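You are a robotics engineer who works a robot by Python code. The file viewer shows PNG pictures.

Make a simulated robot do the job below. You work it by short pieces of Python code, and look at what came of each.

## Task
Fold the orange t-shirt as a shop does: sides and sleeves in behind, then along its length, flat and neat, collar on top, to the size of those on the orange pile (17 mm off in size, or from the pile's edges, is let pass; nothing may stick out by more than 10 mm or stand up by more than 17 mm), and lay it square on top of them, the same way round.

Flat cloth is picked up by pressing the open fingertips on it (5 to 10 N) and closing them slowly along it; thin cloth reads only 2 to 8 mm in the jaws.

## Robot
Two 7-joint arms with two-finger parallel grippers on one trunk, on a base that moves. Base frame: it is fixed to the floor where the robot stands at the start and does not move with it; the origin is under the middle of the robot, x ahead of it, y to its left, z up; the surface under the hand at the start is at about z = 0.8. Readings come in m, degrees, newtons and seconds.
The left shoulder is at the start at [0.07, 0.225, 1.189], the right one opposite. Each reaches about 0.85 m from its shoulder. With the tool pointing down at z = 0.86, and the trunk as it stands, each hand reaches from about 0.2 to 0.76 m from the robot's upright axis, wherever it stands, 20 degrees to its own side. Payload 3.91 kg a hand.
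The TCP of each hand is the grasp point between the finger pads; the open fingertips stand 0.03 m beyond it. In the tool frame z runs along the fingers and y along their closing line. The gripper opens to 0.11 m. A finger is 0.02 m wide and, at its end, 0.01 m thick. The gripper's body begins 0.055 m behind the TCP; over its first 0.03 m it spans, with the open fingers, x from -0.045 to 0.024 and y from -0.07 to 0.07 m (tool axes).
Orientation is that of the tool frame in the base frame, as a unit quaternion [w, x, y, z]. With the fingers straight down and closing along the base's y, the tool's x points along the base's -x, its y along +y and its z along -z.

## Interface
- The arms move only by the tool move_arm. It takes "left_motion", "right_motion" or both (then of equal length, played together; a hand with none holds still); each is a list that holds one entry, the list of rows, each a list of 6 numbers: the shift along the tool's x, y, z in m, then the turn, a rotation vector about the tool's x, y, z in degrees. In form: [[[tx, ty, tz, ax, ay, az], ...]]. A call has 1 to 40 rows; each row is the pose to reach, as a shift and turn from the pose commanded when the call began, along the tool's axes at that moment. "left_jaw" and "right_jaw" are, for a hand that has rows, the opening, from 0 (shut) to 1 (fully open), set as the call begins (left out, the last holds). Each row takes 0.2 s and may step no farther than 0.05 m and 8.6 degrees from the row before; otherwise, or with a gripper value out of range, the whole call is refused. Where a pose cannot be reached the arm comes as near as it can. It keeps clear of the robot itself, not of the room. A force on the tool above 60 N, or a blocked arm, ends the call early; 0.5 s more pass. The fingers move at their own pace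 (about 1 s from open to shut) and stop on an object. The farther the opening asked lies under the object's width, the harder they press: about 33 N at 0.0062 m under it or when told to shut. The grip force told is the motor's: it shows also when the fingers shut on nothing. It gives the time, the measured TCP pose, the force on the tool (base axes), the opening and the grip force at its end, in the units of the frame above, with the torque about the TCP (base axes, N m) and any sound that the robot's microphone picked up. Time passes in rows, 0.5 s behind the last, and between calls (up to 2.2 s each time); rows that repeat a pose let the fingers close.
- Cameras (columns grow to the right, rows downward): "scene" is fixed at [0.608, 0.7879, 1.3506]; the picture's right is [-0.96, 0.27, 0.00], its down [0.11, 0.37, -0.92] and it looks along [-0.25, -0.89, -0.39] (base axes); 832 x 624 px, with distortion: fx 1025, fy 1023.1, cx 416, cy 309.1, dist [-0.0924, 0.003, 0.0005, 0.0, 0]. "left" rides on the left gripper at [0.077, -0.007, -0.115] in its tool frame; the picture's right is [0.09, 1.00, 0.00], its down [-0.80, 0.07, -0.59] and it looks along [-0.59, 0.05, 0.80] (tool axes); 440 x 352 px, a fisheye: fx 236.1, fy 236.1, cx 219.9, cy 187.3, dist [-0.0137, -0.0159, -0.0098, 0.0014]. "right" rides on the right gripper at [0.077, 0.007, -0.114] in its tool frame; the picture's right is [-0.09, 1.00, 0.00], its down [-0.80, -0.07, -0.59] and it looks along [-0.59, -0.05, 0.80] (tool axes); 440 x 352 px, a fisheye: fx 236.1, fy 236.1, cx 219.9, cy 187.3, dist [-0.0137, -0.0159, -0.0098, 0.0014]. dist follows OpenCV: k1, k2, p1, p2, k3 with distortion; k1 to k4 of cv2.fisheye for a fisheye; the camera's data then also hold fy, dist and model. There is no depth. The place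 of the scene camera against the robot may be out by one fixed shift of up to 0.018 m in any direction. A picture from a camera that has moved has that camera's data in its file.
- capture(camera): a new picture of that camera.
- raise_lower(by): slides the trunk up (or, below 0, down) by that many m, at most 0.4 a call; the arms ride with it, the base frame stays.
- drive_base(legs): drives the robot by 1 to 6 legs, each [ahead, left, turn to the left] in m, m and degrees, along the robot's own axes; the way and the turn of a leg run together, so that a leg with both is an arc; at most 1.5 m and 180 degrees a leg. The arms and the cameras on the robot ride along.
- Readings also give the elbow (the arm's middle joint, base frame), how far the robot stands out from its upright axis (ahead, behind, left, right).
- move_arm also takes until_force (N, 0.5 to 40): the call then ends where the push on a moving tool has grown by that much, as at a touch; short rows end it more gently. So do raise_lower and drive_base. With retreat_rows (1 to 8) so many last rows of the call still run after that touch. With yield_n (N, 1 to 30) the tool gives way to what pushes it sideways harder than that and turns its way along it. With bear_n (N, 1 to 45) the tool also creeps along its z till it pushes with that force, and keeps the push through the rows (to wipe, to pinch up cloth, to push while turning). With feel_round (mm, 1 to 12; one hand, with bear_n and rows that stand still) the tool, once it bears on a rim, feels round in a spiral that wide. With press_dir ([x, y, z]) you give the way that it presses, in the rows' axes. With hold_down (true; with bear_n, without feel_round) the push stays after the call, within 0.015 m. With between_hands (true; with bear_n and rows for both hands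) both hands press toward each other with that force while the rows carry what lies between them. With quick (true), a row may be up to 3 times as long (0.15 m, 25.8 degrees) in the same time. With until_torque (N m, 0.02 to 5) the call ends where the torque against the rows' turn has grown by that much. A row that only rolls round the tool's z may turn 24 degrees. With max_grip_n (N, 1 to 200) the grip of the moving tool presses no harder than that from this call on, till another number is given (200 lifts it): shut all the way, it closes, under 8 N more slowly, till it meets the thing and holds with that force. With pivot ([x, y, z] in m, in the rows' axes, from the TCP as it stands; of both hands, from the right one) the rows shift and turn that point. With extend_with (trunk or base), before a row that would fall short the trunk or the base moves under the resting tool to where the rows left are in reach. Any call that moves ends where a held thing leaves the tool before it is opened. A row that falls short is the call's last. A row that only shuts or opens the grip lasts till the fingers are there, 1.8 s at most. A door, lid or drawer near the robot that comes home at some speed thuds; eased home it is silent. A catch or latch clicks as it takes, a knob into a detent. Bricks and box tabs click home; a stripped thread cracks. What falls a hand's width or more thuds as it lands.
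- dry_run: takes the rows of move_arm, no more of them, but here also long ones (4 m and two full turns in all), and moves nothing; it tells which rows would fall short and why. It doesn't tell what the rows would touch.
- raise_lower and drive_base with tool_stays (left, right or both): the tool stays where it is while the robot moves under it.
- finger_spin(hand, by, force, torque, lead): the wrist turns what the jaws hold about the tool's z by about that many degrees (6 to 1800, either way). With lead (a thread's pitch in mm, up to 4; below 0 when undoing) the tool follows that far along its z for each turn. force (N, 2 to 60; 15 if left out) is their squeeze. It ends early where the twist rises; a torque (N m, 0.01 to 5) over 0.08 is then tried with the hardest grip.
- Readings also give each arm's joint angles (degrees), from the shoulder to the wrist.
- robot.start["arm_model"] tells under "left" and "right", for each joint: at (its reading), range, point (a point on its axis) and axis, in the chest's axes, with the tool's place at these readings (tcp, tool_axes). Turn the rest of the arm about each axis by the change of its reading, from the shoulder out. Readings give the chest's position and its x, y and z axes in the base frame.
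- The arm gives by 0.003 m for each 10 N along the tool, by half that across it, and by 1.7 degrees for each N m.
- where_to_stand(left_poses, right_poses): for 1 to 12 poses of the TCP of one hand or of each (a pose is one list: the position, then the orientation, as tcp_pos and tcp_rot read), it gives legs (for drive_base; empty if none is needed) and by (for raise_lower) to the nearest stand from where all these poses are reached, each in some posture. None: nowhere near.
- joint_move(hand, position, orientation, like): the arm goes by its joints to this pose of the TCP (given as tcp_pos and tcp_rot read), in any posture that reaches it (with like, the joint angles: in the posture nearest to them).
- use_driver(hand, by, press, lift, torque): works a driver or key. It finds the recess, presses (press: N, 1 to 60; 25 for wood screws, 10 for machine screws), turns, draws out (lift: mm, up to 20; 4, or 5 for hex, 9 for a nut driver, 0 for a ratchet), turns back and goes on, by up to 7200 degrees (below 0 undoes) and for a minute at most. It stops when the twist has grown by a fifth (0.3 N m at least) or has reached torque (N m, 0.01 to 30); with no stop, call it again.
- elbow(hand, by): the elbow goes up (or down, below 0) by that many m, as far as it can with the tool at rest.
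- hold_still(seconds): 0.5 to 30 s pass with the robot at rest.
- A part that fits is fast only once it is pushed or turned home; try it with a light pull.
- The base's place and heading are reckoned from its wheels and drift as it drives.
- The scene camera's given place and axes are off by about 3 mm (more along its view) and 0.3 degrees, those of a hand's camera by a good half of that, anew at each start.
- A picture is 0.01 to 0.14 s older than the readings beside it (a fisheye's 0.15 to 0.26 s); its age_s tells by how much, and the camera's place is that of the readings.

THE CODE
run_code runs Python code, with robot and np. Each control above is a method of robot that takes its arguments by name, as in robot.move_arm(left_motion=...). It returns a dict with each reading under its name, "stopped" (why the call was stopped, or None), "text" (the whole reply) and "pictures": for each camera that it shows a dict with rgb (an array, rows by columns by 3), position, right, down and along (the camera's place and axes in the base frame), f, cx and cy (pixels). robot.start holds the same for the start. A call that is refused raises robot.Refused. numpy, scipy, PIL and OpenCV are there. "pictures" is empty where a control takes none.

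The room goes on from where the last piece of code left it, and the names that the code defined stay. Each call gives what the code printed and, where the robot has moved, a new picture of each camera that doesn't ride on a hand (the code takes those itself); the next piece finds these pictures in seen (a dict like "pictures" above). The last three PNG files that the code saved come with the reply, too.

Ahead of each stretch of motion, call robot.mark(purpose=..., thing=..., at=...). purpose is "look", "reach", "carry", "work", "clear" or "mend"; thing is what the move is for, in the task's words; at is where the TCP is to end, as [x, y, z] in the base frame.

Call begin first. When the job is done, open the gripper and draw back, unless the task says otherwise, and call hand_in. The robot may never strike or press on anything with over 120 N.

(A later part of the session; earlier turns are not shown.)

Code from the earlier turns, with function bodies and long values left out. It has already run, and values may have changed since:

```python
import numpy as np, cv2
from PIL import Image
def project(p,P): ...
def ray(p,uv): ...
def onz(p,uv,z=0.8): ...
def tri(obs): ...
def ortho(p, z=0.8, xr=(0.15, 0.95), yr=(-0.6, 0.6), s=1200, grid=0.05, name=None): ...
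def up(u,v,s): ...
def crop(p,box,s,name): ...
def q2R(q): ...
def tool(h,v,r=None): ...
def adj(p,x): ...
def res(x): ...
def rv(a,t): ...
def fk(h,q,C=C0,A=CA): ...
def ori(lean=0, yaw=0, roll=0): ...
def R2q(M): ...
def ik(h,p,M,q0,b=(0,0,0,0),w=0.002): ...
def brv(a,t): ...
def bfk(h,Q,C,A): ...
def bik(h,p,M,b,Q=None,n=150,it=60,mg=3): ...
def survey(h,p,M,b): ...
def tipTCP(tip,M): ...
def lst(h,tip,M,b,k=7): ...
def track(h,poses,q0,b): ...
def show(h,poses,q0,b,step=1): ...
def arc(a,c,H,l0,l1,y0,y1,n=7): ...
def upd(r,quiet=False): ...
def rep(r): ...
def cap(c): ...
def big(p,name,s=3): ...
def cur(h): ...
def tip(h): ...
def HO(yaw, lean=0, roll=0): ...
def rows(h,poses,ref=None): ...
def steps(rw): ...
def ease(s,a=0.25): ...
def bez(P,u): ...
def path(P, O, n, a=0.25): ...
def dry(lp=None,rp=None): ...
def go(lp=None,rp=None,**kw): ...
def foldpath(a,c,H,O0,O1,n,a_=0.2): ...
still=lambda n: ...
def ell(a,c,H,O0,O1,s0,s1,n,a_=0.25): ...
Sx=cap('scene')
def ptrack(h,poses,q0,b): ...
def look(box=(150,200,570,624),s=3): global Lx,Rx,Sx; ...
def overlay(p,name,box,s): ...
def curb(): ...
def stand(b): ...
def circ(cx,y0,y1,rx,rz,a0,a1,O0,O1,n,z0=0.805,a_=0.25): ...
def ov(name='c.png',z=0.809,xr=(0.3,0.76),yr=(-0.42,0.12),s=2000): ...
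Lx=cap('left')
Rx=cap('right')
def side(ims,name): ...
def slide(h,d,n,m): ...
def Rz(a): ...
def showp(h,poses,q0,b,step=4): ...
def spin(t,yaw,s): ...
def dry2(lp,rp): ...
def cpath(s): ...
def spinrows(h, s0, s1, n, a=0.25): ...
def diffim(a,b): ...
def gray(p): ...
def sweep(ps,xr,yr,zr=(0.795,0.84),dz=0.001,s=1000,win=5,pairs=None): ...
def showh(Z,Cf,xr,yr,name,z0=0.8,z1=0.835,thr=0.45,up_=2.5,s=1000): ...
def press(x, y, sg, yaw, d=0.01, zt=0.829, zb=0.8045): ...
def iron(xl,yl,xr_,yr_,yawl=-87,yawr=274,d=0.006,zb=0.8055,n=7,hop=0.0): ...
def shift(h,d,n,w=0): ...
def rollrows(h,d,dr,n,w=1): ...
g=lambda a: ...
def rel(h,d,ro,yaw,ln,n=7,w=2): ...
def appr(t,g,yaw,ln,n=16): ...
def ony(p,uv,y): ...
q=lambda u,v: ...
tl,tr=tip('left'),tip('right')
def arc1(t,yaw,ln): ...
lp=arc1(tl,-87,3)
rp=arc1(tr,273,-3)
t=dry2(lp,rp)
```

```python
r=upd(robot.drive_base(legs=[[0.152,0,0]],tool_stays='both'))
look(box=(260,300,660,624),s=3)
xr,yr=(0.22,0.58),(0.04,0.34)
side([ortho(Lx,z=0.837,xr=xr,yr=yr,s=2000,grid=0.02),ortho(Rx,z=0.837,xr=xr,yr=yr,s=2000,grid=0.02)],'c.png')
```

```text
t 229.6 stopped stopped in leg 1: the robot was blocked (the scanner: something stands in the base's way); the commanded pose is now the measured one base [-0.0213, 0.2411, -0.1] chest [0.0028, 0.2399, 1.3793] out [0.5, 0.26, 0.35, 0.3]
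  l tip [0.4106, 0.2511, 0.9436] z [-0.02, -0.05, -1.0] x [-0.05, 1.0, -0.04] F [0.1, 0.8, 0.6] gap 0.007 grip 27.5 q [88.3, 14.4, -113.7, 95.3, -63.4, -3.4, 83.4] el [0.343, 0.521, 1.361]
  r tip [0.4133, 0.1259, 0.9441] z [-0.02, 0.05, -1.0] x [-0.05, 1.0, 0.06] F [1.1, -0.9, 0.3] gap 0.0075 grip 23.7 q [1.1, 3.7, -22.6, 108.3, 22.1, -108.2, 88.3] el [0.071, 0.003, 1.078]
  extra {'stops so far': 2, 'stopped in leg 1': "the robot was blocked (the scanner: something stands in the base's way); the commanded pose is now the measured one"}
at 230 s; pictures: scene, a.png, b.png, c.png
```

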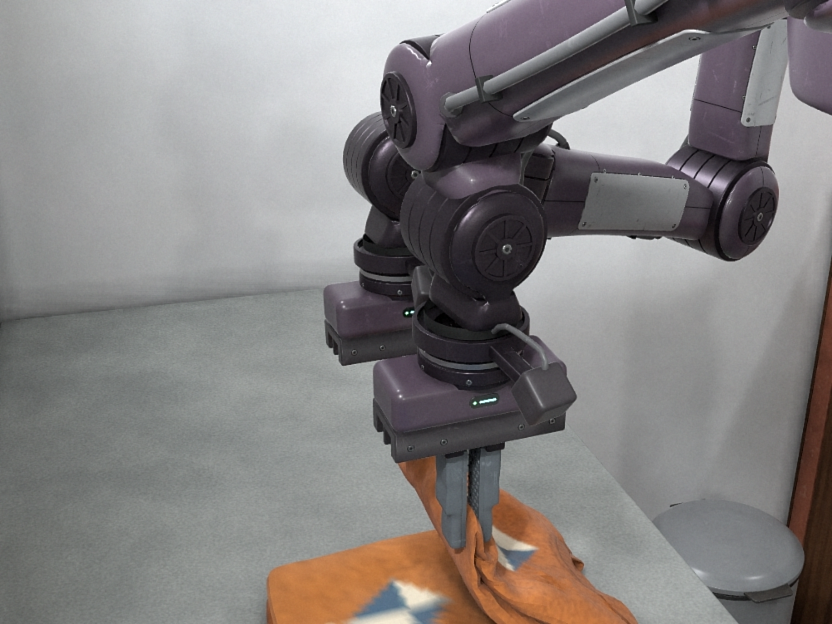

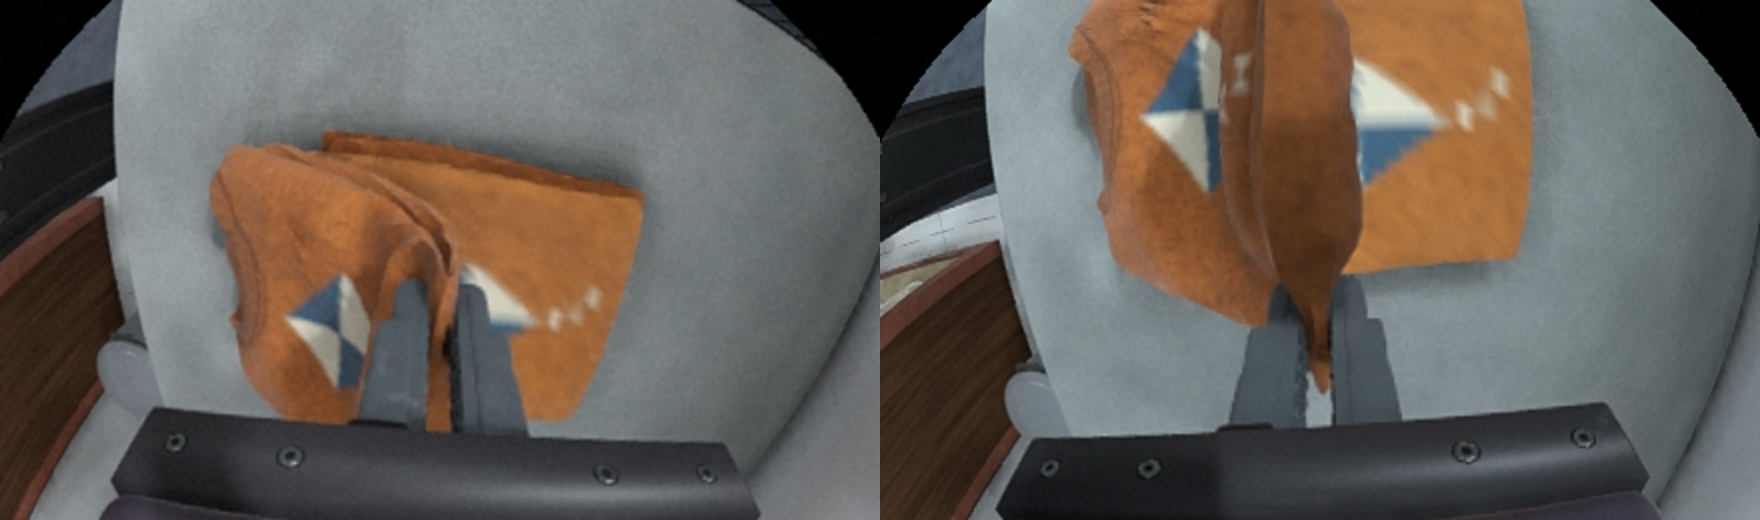

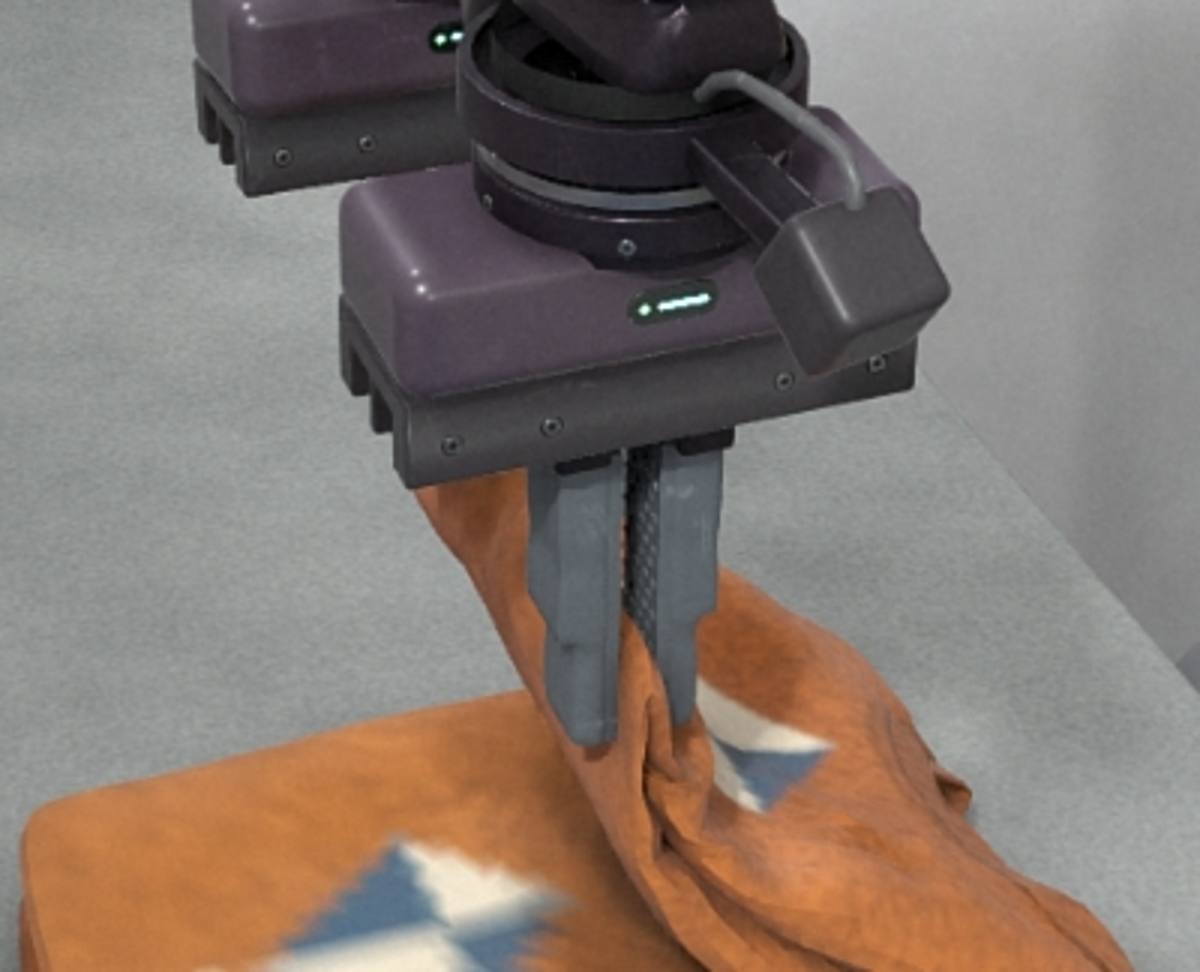

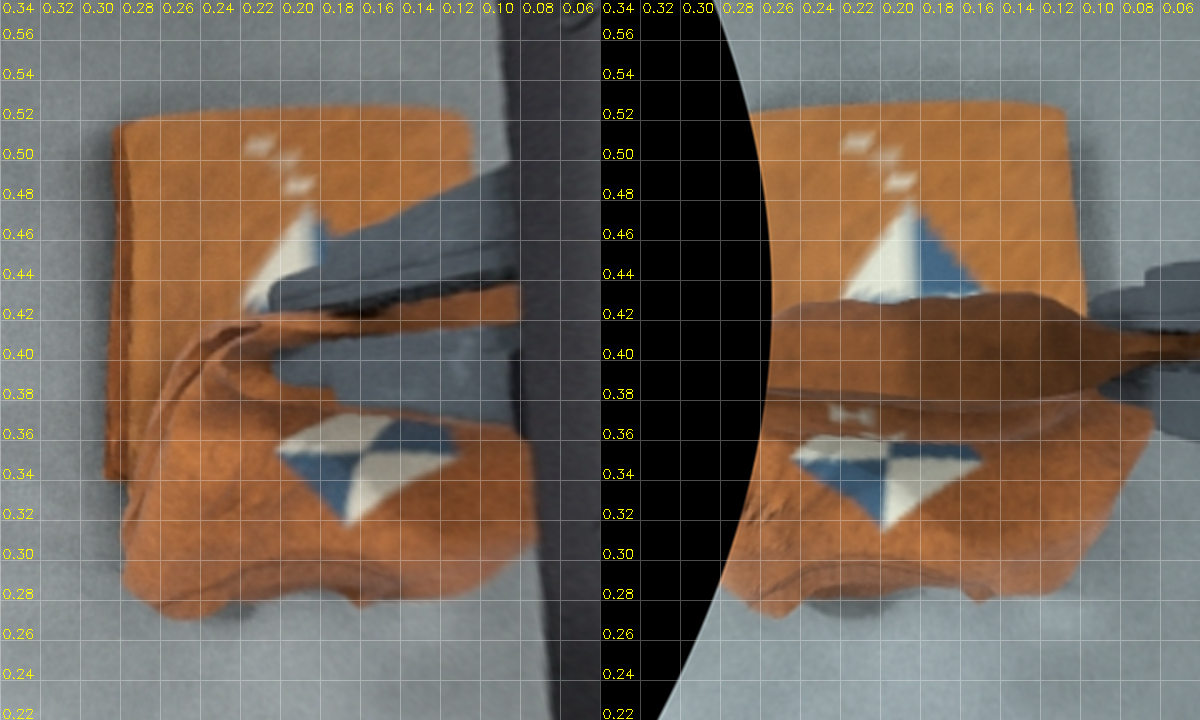

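```python
T0=curb()[3];print(T0)
for T in (0.15,0.13,0.11,0.09,0.07):
    res=[]
    for re in (-20,-25,-30,-35,-40):
        dz=T0-T
        def seq(y0,o,yaw,ln):
            P=[((0.46,0.92),-3),((0.485,0.895),-8),((0.495,0.88+dz*0.6),-8+(re+8)*0.3),((0.50,0.872+dz),re*0.8),((0.502,0.868+dz),re)]
            return [(np.array([p[0]+o,y0,p[1]]),HO(yaw,ln,ro)) for p,ro in P]
        t=dry2(seq(0.254,0,-87,3),seq(0.127,0.006,273,-3))
        res.append((re,'ok' if t.startswith('every') else ''.join(l[0]+l[l.find('row'):l.find('(')]+l[l.find('short by'):l.find('short by')+15]+' ' for l in t.split('\n'))))
    print(T,res)
```

```text
0.18969999999999998
0.15 [(-20, 'ok'), (-25, 'lrow 5 short by 0.007  '), (-30, 'lrow 4, 5 short by 0.004  '), (-35, 'lrow 4, 5 short by 0.008  '), (-40, 'lrow 4, 5 short by 0.01 m rrow 5 short by 0.006  ')]
0.13 [(-20, 'ok'), (-25, 'lrow 5 short by 0.004  '), (-30, 'lrow 4, 5 short by 0.003  '), (-35, 'lrow 4, 5 short by 0.009  '), (-40, 'lrow 4, 5 short by 0.012  rrow 5 short by 0.003  ')]
0.11 [(-20, 'ok'), (-25, 'lrow 5 short by 0.003  rrow 5 short by 0.005  '), (-30, 'lrow 5 short by 0.008  rrow 4, 5 short by 0.007  '), (-35, 'lrow 4, 5 short by 0.01 m rrow 4, 5 short by 0.011  '), (-40, 'lrow 4, 5 short by 0.015  rrow 4, 5 short by 0.017  ')]
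0.09 [(-20, 'rrow 4, 5 short by 0.008  '), (-25, 'rrow 4, 5 short by 0.016  '), (-30, 'lrow 5 short by 0.008  rrow 4, 5 short by 0.019  '), (-35, 'lrow 4, 5 short by 0.01 m rrow 4, 5 short by 0.024  '), (-40, 'lrow 4, 5 short by 0.017  rrow 4, 5 short by 0.026  ')]
0.07 [(-20, 'rrow 4, 5 short by 0.024  '), (-25, 'rrow 4, 5 short by 0.029  '), (-30, 'lrow 5 short by 0.007  rrow 4, 5 short by 0.038  '), (-35, 'lrow 4, 5 short by 0.01 m rrow 4, 5 short by 0.038  '), (-40, 'lrow 4, 5 short by 0.019  rrow 3, 4, 5 short by 0.006  ')]
at 230 s; pictures: scene
```

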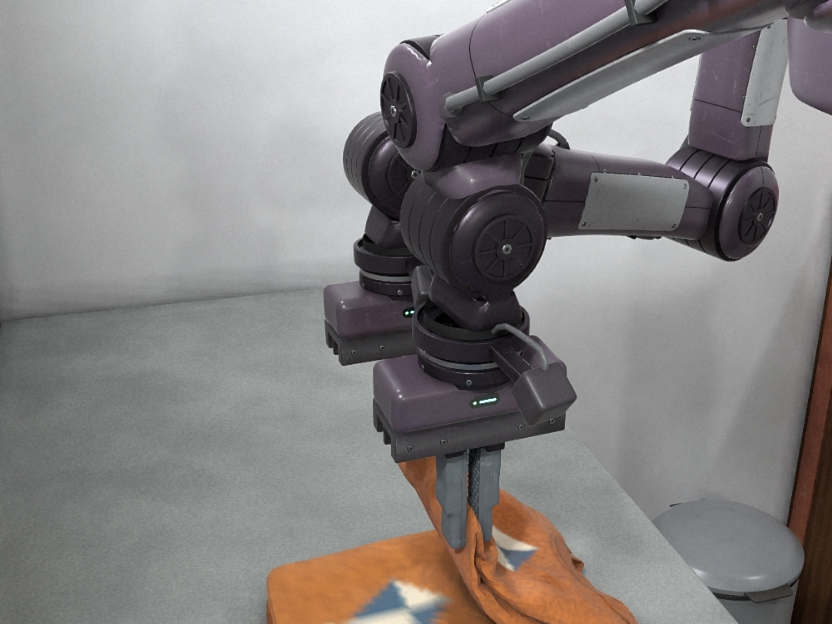

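```python
tl,tr=tip('left'),tip('right')
lp=path([tl,(0.452,0.251,0.925),(0.478,0.252,0.897),(0.487,0.253,0.879)],[(-87,3,-1),(-87,3,-3),(-86.5,3,-10)],10)
rp=path([tr,(0.460,0.125,0.925),(0.487,0.125,0.897),(0.496,0.126,0.879)],[(273,-3,-1),(273,-3,-3),(273.5,-3,-10)],10)
t=dry2(lp,rp);print(t);assert t.startswith('every')
go(lp,rp)
r=upd(robot.raise_lower(by=-0.048,tool_stays='both'))
look(box=(230,400,630,624),s=3)
xr,yr=(0.26,0.58),(0.04,0.34)
side([ortho(Lx,z=0.85,xr=xr,yr=yr,s=2000,grid=0.02),ortho(Rx,z=0.85,xr=xr,yr=yr,s=2000,grid=0.02),ortho(Sx,z=0.85,xr=xr,yr=yr,s=2000,grid=0.02)],'c.png')
```

```text
every row is in reach
t 232.5 stopped None base [-0.0213, 0.2411, -0.1] chest [0.004, 0.2398, 1.3793] out [0.6, 0.26, 0.3, 0.28]
  l tip [0.4871, 0.2532, 0.8796] z [-0.17, -0.07, -0.98] x [-0.06, 1.0, -0.06] F [-0.9, -2.2, 0.3] gap 0.0069 grip 27.7 q [80.0, 2.5, -118.0, 58.0, -61.7, 15.2, 62.5] el [0.342, 0.46, 1.317]
  r tip [0.4971, 0.1258, 0.8793] z [-0.17, 0.04, -0.98] x [-0.06, 1.0, 0.05] F [-1.3, 1.3, -0.1] gap 0.0075 grip 23.6 q [19.2, -5.6, -14.1, 73.6, 19.1, -102.2, 82.1] el [0.163, 0.049, 1.103]
  extra {"left joints allow a turn about the tool's z of": [250.0, -140.0], "right joints allow a turn about the tool's z of": [150.0, -80.0], 'stops so far': 2}
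t 234.0 stopped None base [-0.0213, 0.2411, -0.1] chest [0.003, 0.2399, 1.3312] out [0.6, 0.26, 0.31, 0.28]
  l tip [0.4868, 0.2531, 0.8798] z [-0.17, -0.06, -0.98] x [-0.06, 1.0, -0.05] F [-0.2, -2.7, 0.5] gap 0.0069 grip 27.8 q [86.0, 5.4, -116.1, 65.6, -64.8, 16.4, 65.8] el [0.347, 0.475, 1.3]
  r tip [0.4974, 0.1255, 0.8801] z [-0.17, 0.04, -0.98] x [-0.06, 1.0, 0.05] F [-0.6, 0.3, -0.7] gap 0.0075 grip 23.4 q [20.3, -3.9, -16.0, 80.5, 19.5, -110.0, 83.4] el [0.168, 0.041, 1.056]
  extra {'stops so far': 2}
at 234 s; pictures: scene, a.png, b.png, c.png
```

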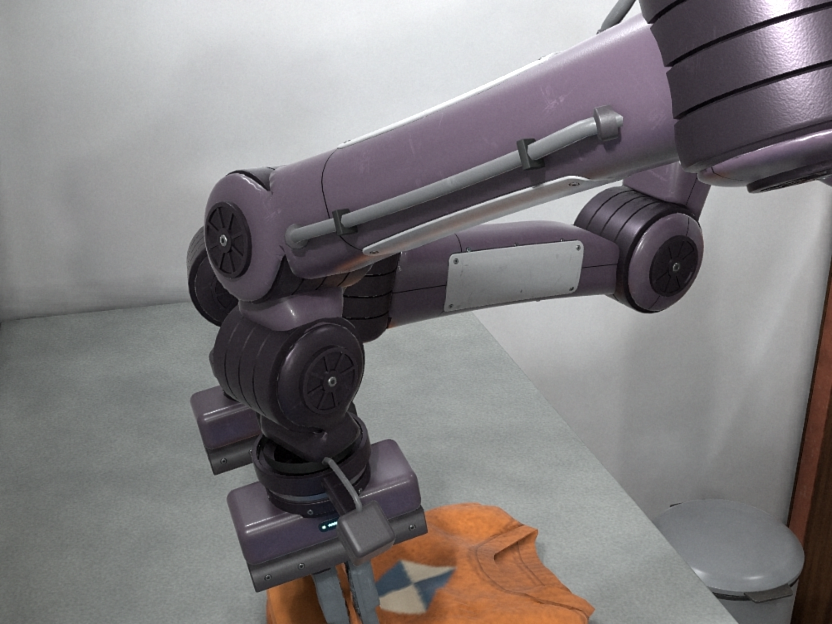

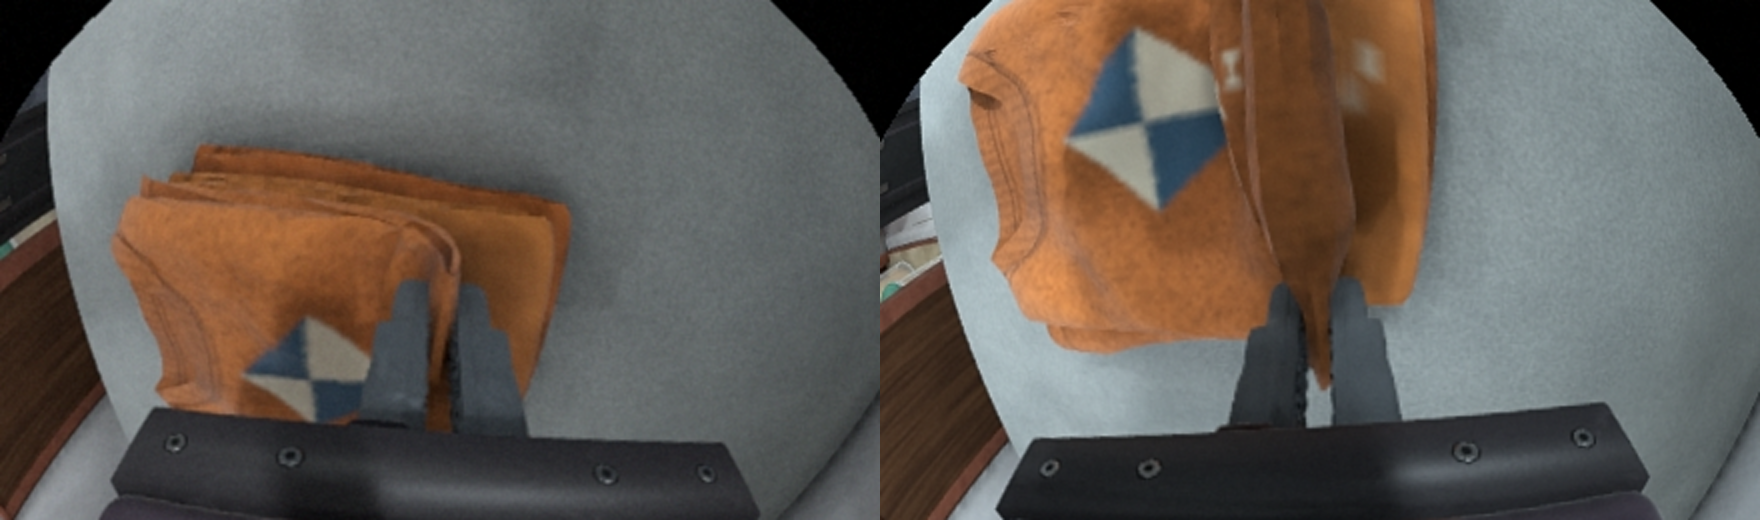

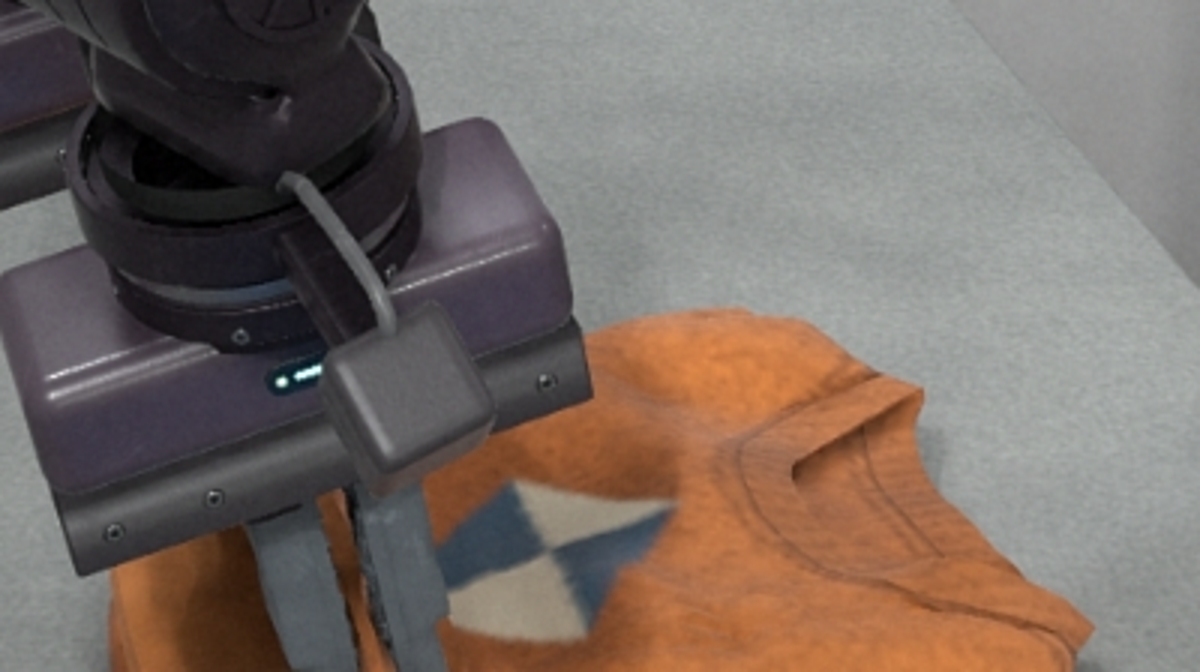

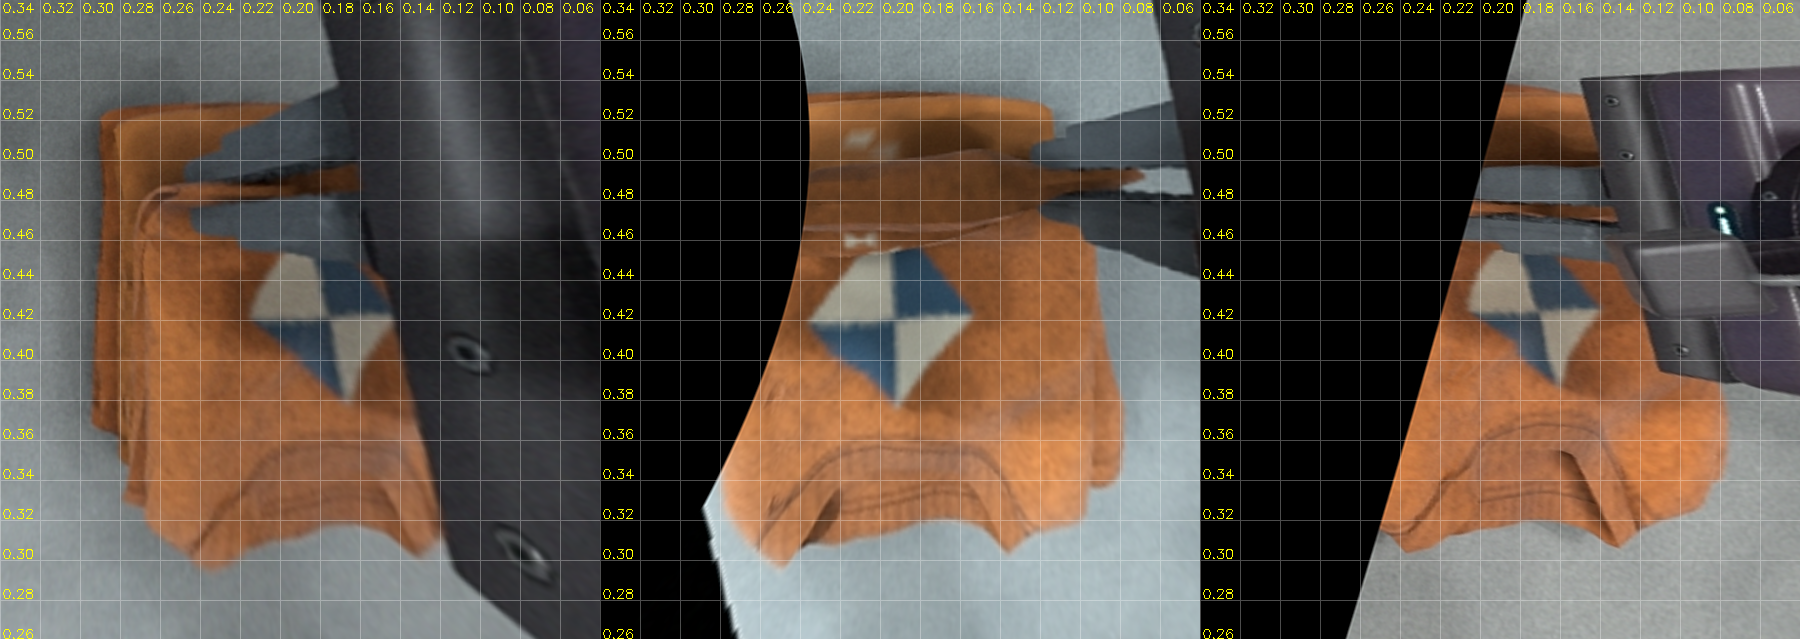

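```python
print('collar L',tri([(Lx,(55.5,120.5)),(Rx,(40,38.5)),(Sx,(594.3,610))]))
print('collar R',tri([(Lx,(77.5,195)),(Rx,(56.5,129.5)),(Sx,(537.3,530.3))]))
print('kite',tri([(Lx,(155.5,190)),(Rx,(131.5,61)),(Sx,(412.7,584))]))
print('shoulder R',tri([(Rx,(74,159.5)),(Sx,(499,507))]))
for z in (0.84,0.85,0.86):
    print(z,'hem L',onz(Lx,(71,89),z).round(3),'shoulder L',onz(Lx,(64,100),z).round(3),'hem R',onz(Rx,(86,168),z).round(3),'R edge',onz(Rx,(105,176),z).round(3),onz(Rx,(150,170),z).round(3),'L edge',onz(Lx,(150,100),z).round(3))
xr,yr=(0.29,0.50),(0.07,0.30)
Z,Cf,_,_=sweep([Lx,Rx,Sx],xr,yr,zr=(0.825,0.905))
showh(Z,Cf,xr,yr,'a.png',z0=0.837,z1=0.9,thr=0.3,up_=3.5);
```

```text
collar L (array([0.30885883, 0.24598577, 0.85807333]), [0.0016, 0.0008, 0.0009])
collar R (array([0.30867035, 0.13668184, 0.8534333 ]), [0.0015, 0.0013, 0.0003])
kite (array([0.43062589, 0.19303536, 0.86749713]), [0.0006, 0.0002, 0.0004])
shoulder R (array([0.32905382, 0.10054083, 0.85587941]), [0.0004, 0.0004])
0.84 hem L [[0.32  0.274 0.84 ]] shoulder L [[0.306 0.261 0.84 ]] hem R [[0.328 0.081 0.84 ]] R edge [[0.355 0.071 0.84 ]] [[0.418 0.083 0.84 ]] L edge [[0.414 0.268 0.84 ]]
0.85 hem L [[0.33  0.277 0.85 ]] shoulder L [[0.317 0.265 0.85 ]] hem R [[0.339 0.087 0.85 ]] R edge [[0.365 0.078 0.85 ]] [[0.423 0.089 0.85 ]] L edge [[0.419 0.272 0.85 ]]
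0.86 hem L [[0.34  0.281 0.86 ]] shoulder L [[0.328 0.269 0.86 ]] hem R [[0.349 0.093 0.86 ]] R edge [[0.374 0.085 0.86 ]] [[0.429 0.096 0.86 ]] L edge [[0.424 0.276 0.86 ]]
at 234 s; pictures: a.png
```

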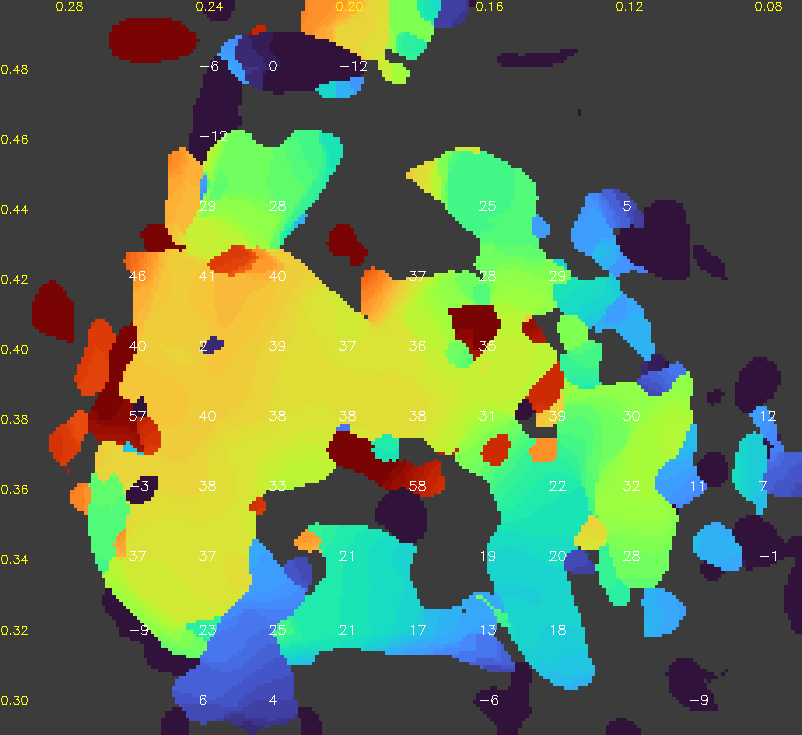

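```python
tl,tr=tip('left'),tip('right')
el=np.array([0.497,0.2565,0.868]);er=np.array([0.506,0.129,0.868])
lp=path([tl,el],[(-86.5,3,-10),(-86.5,3,-21)],6);rp=path([tr,er],[(273.5,-3,-10),(273.5,-3,-21)],6)
t=dry2(lp+[(el+[0.021,0.001,-0.001],HO(-86.5,3,-16))],rp+[(er+[0.021,0.001,-0.001],HO(273.5,-3,-16))]);print(t);assert t.startswith('every')
go(lp,rp)
look(box=(230,400,630,624),s=3);La,Ra,Sa=Lx,Rx,Sx
robot.mark(purpose='clear',thing='orange t-shirt (let the fold end go)',at=[0.526,0.258,0.896])
def rel(h,d,r0,r1,yaw,ln,n=7,w=2):
    t=tip(h);return [(t,cur(h)[1])]*w+path([t,t+np.array(d)],[(yaw,ln,r0),(yaw,ln,r1)],n-w)
go(rel('left',(0.021,0.001,-0.001),-21,-16,-86.5,3),rel('right',(0.021,0.001,-0.001),-21,-16,273.5,-3),left_jaw=0.45,right_jaw=0.45)
look(box=(230,400,630,624),s=3)
Image.fromarray(np.hstack([cv2.resize(p['rgb'][:260],None,fx=2,fy=2,interpolation=cv2.INTER_CUBIC) for p in(La,Ra)])).save('c.png')
```

```text
every row is in reach
t 236.4 stopped None base [-0.0213, 0.2411, -0.1] chest [0.0034, 0.2397, 1.3309] out [0.66, 0.26, 0.29, 0.29]
  l tip [0.4979, 0.2571, 0.8678] z [-0.36, -0.06, -0.93] x [-0.06, 1.0, -0.05] F [-0.7, -2.7, -0.6] gap 0.0067 grip 27.5 q [83.1, -9.6, -132.4, 38.1, -66.7, 45.1, 55.1] el [0.337, 0.4, 1.281]
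  r tip [0.5047, 0.1284, 0.8679] z [-0.37, 0.03, -0.93] x [-0.06, 1.0, 0.05] F [-1.0, 1.4, 1.5] gap 0.0074 grip 23.2 q [30.1, -6.9, -12.9, 62.5, 17.9, -113.7, 82.6] el [0.212, 0.055, 1.082]
  extra {"left joints allow a turn about the tool's z of": [240.0, -30.0], "right joints allow a turn about the tool's z of": [140.0, -70.0], 'stops so far': 2}
t 239.5 stopped None base [-0.0213, 0.2411, -0.1] chest [0.0036, 0.2397, 1.3309] out [0.66, 0.26, 0.28, 0.29]
  l tip [0.5181, 0.2573, 0.8667] z [-0.27, -0.07, -0.96] x [-0.06, 1.0, -0.06] F [0.7, -2.1, -1.3] gap 0.0493 grip 0.0 q [84.0, -6.4, -127.9, 42.1, -64.3, 36.5, 57.4] el [0.341, 0.415, 1.286]
  r tip [0.5258, 0.1296, 0.8666] z [-0.28, 0.03, -0.96] x [-0.06, 1.0, 0.05] F [-1.1, -0.7, 0.5] gap 0.0499 grip 0.0 q [30.6, -7.2, -12.7, 62.5, 18.4, -109.1, 82.4] el [0.215, 0.057, 1.084]
  extra {"left joints allow a turn about the tool's z of": [240.0, -30.0], "right joints allow a turn about the tool's z of": [140.0, -70.0], 'stops so far': 2}
at 240 s; pictures: scene, a.png, b.png, c.png
```

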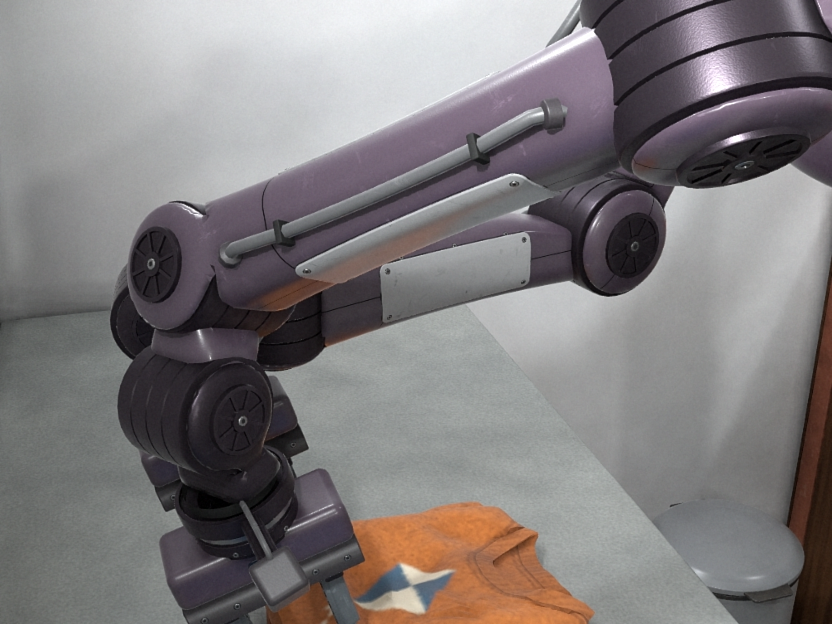

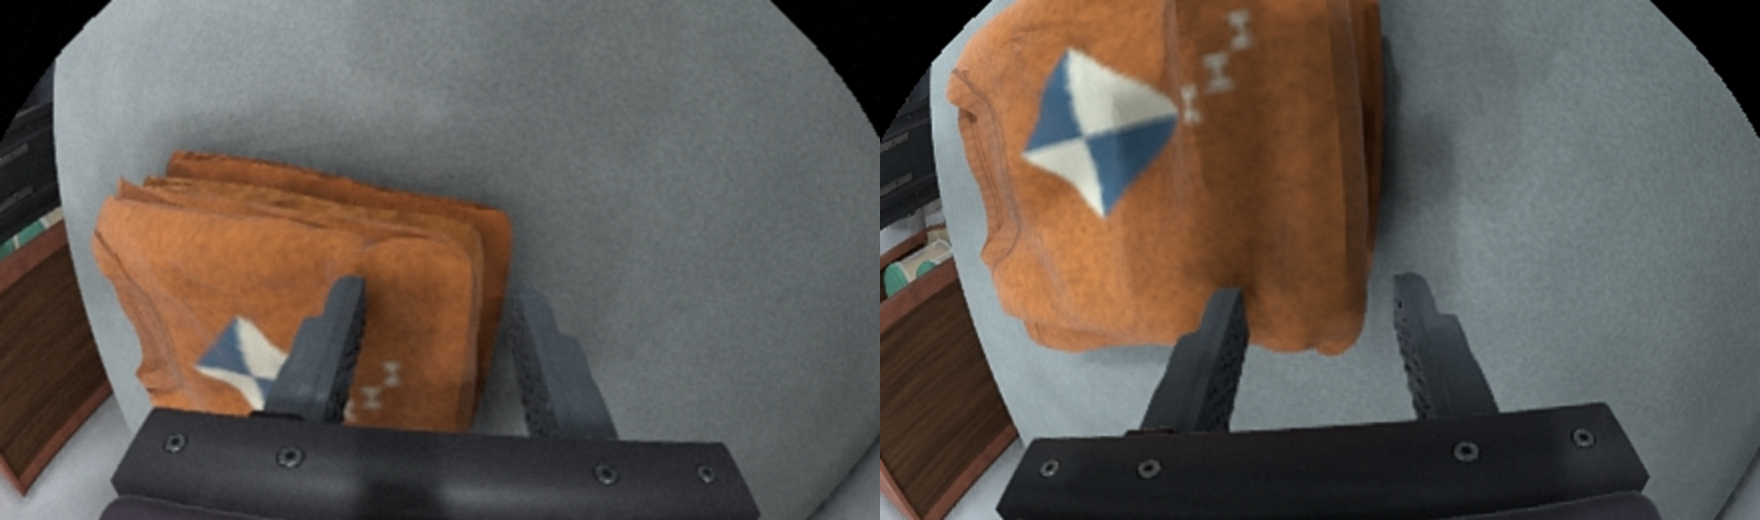

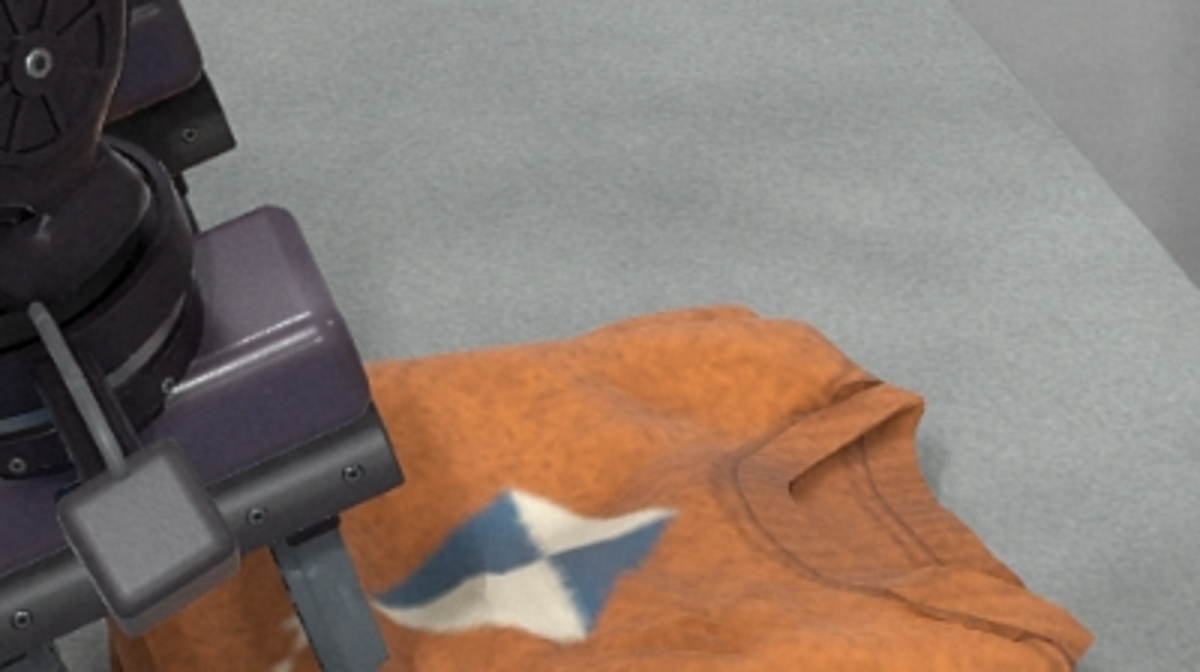

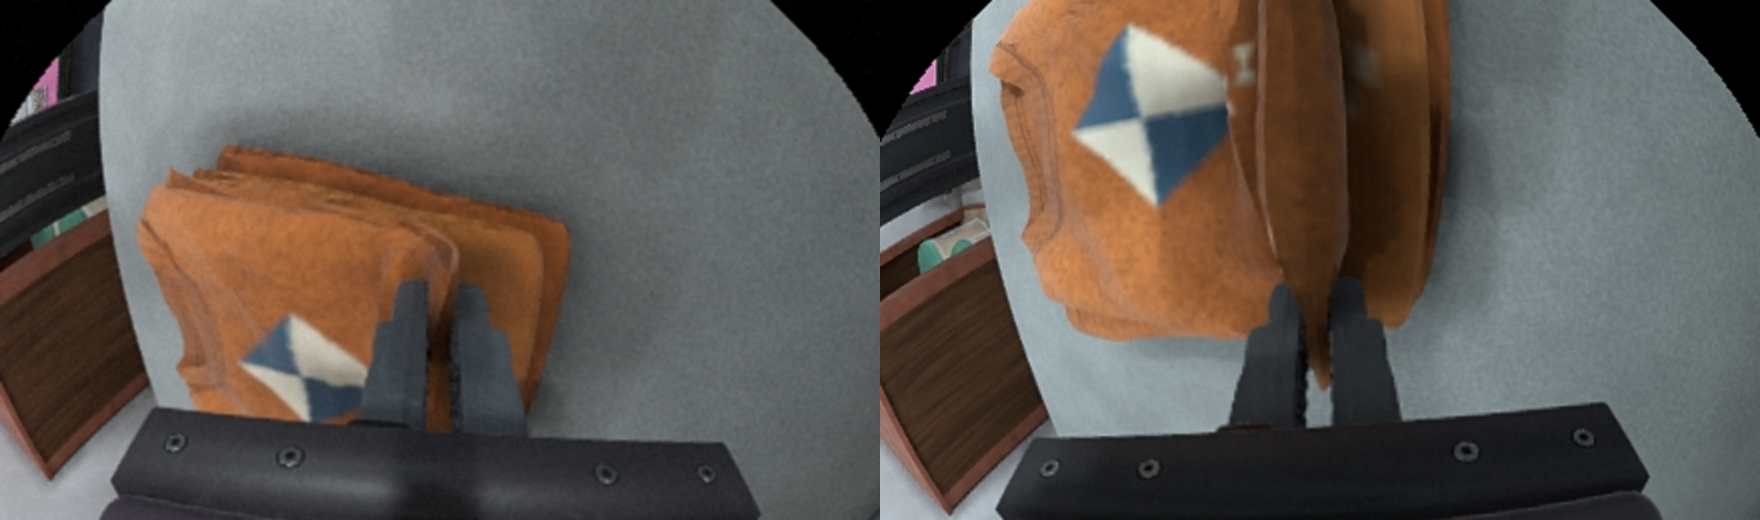

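```python
robot.mark(purpose='clear',thing='orange t-shirt (lift off and check the lay)',at=[0.45,0.275,0.98])
tl,tr=tip('left'),tip('right')
lp=path([tl,tl+[0.008,0,0.03],(0.515,0.262,0.93),(0.455,0.272,0.955)],[(-86.5,3,-16),(-86.5,3,-6),(-87,2,8),(-87,0,12)],10)
rp=path([tr,tr+[0.008,0,0.03],(0.52,0.12,0.93),(0.46,0.085,0.955)],[(273.5,-3,-16),(273.5,-3,-5),(273,-2,9),(273,0,12)],10)
t=dry2(lp,rp);print(t);assert t.startswith('every')
go(lp,rp)
look(box=(230,400,630,624),s=3)
xr,yr=(0.28,0.57),(0.05,0.32)
Z,Cf,_,_=sweep([Lx,Rx,Sx],xr,yr,zr=(0.825,0.905))
side([showh(Z,Cf,xr,yr,None,z0=0.837,z1=0.9,thr=0.3),ortho(Lx,z=0.855,xr=xr,yr=yr,s=2500,grid=0.02),ortho(Rx,z=0.855,xr=xr,yr=yr,s=2500,grid=0.02)],'c.png')
```

```text
every row is in reach
t 242.5 stopped None base [-0.0213, 0.2411, -0.1] chest [0.002, 0.2397, 1.3308] out [0.52, 0.26, 0.36, 0.33]
  l tip [0.4539, 0.2725, 0.9548] z [0.22, 0.01, -0.98] x [-0.05, 1.0, -0.0] F [0.9, -1.1, 0.1] gap 0.0493 grip 0.1 q [96.1, 17.2, -112.1, 103.3, -68.2, -12.6, 88.2] el [0.339, 0.535, 1.353]
  r tip [0.4598, 0.086, 0.9543] z [0.2, 0.02, -0.98] x [-0.05, 1.0, 0.0] F [1.9, -2.3, -1.6] gap 0.0499 grip 0.0 q [3.9, 9.0, -20.9, 115.9, 23.7, -105.1, 86.0] el [0.085, -0.025, 1.034]
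  extra {"left joints allow a turn about the tool's z of": [280.0, -90.0], "right joints allow a turn about the tool's z of": [110.0, -70.0], 'stops so far': 2}
at 243 s; pictures: scene, a.png, b.png
```

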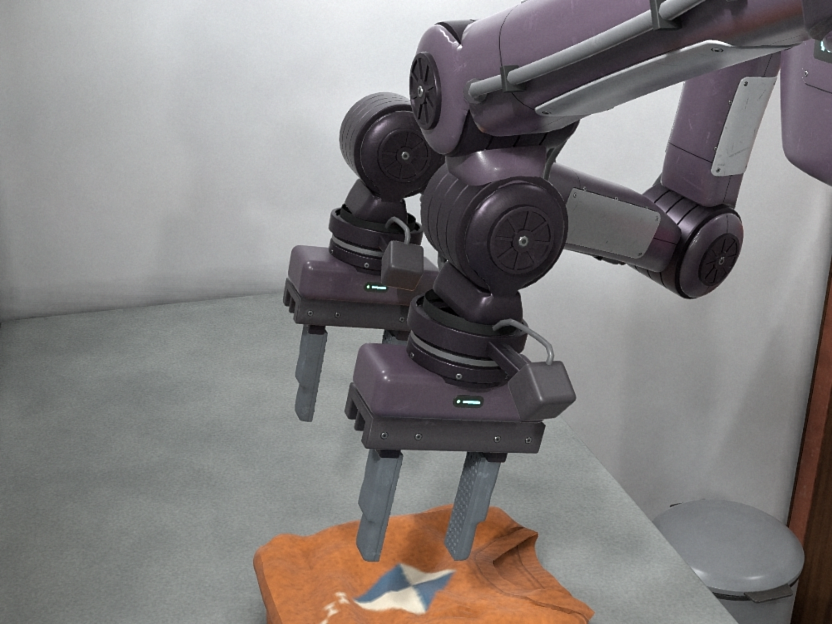

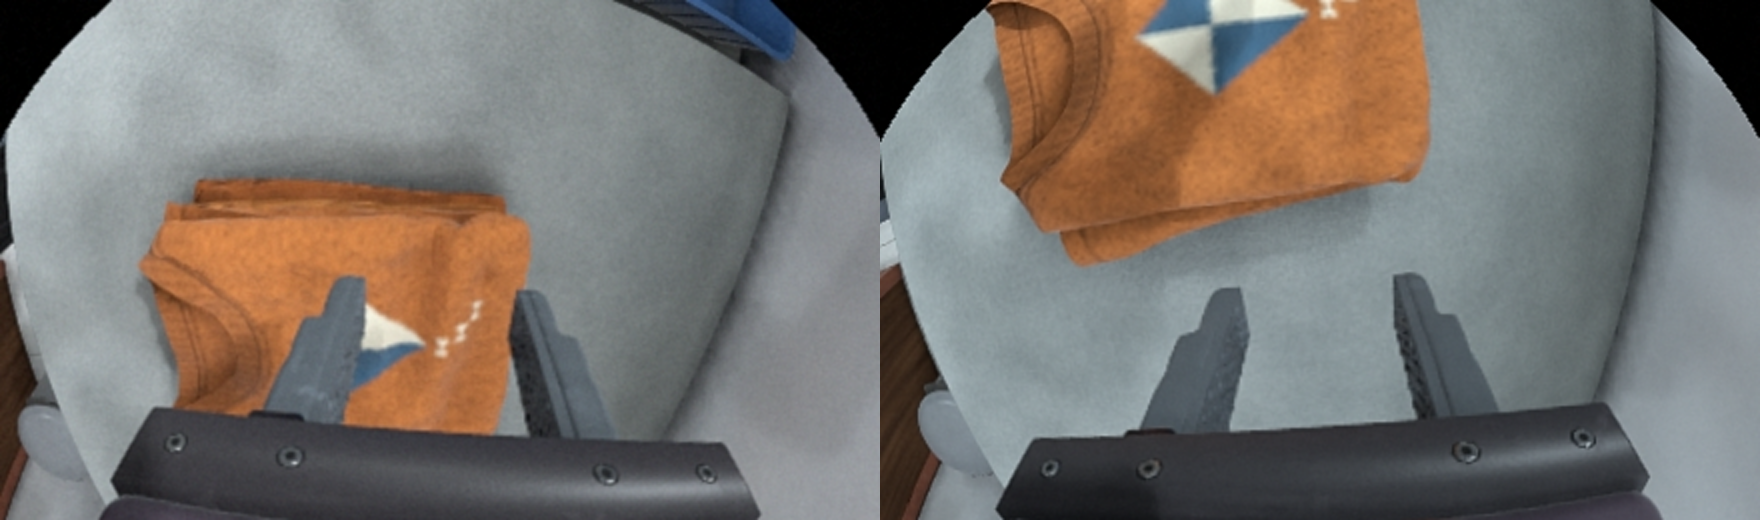

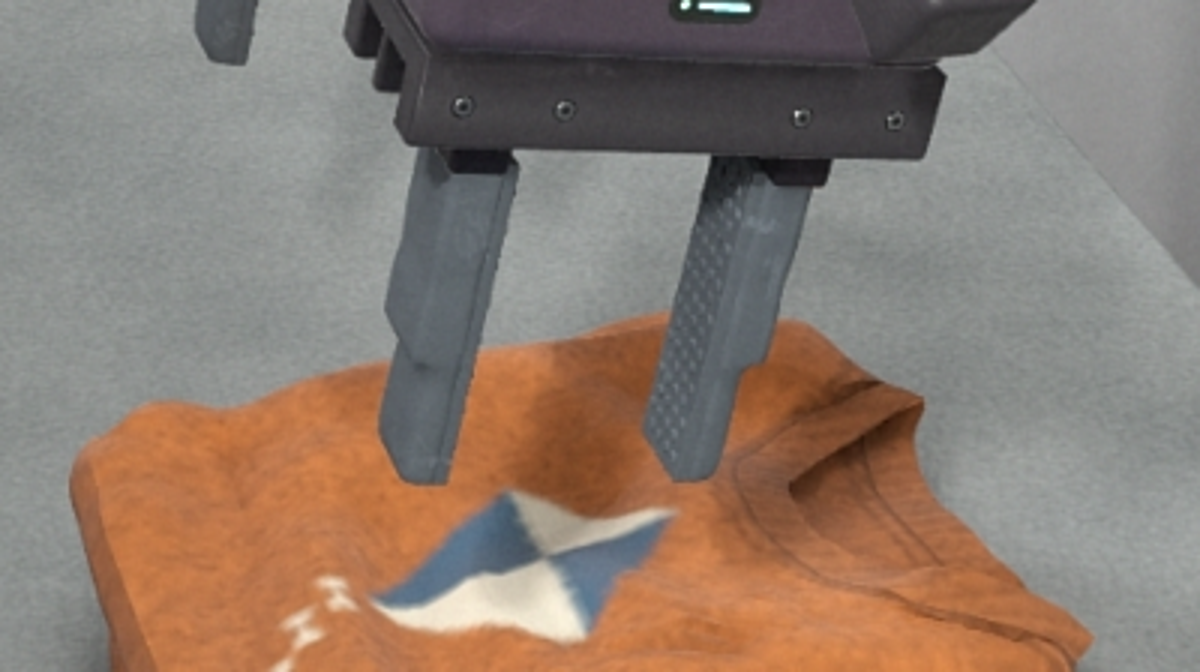

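```python
LF,RF,SF=Lx,Rx,Sx
xr,yr=(0.28,0.57),(0.05,0.32)
Z,Cf,_,_=sweep([Lx,Rx,Sx],xr,yr,zr=(0.825,0.905))
side([showh(Z,Cf,xr,yr,None,z0=0.837,z1=0.9,thr=0.3),ortho(Lx,z=0.855,xr=xr,yr=yr,s=2500,grid=0.02),ortho(Rx,z=0.855,xr=xr,yr=yr,s=2500,grid=0.02)],'d.png')
print(np.round(Lx['position'],3),np.round(Rx['position'],3))
```

```text
[0.411 0.348 1.094] [0.433 0.161 1.098]
at 243 s; pictures: none, as the robot has not moved
```

```python
import os
print(os.getcwd(),[(f,os.path.getsize(f)) for f in os.listdir('.') if f.endswith('.png')])
Image.fromarray(showh(Z,Cf,xr,yr,None,z0=0.837,z1=0.9,thr=0.3,up_=3)).save('a.png')
Image.fromarray(np.hstack([ortho(Lx,z=0.855,xr=xr,yr=yr,s=2800,grid=0.02),ortho(Rx,z=0.855,xr=xr,yr=yr,s=2800,grid=0.02)])).save('b.png')
```

```text
/workdir/runs/start0 [('left0.png', 976834), ('o_scene.png', 707862), ('a.png', 818316), ('o_left.png', 831119), ('c.png', 710538), ('d.png', 710538), ('right0.png', 882823), ('scene0.png', 1904076), ('o_right.png', 713415), ('b.png', 594243)]
at 243 s; pictures: a.png, b.png
```

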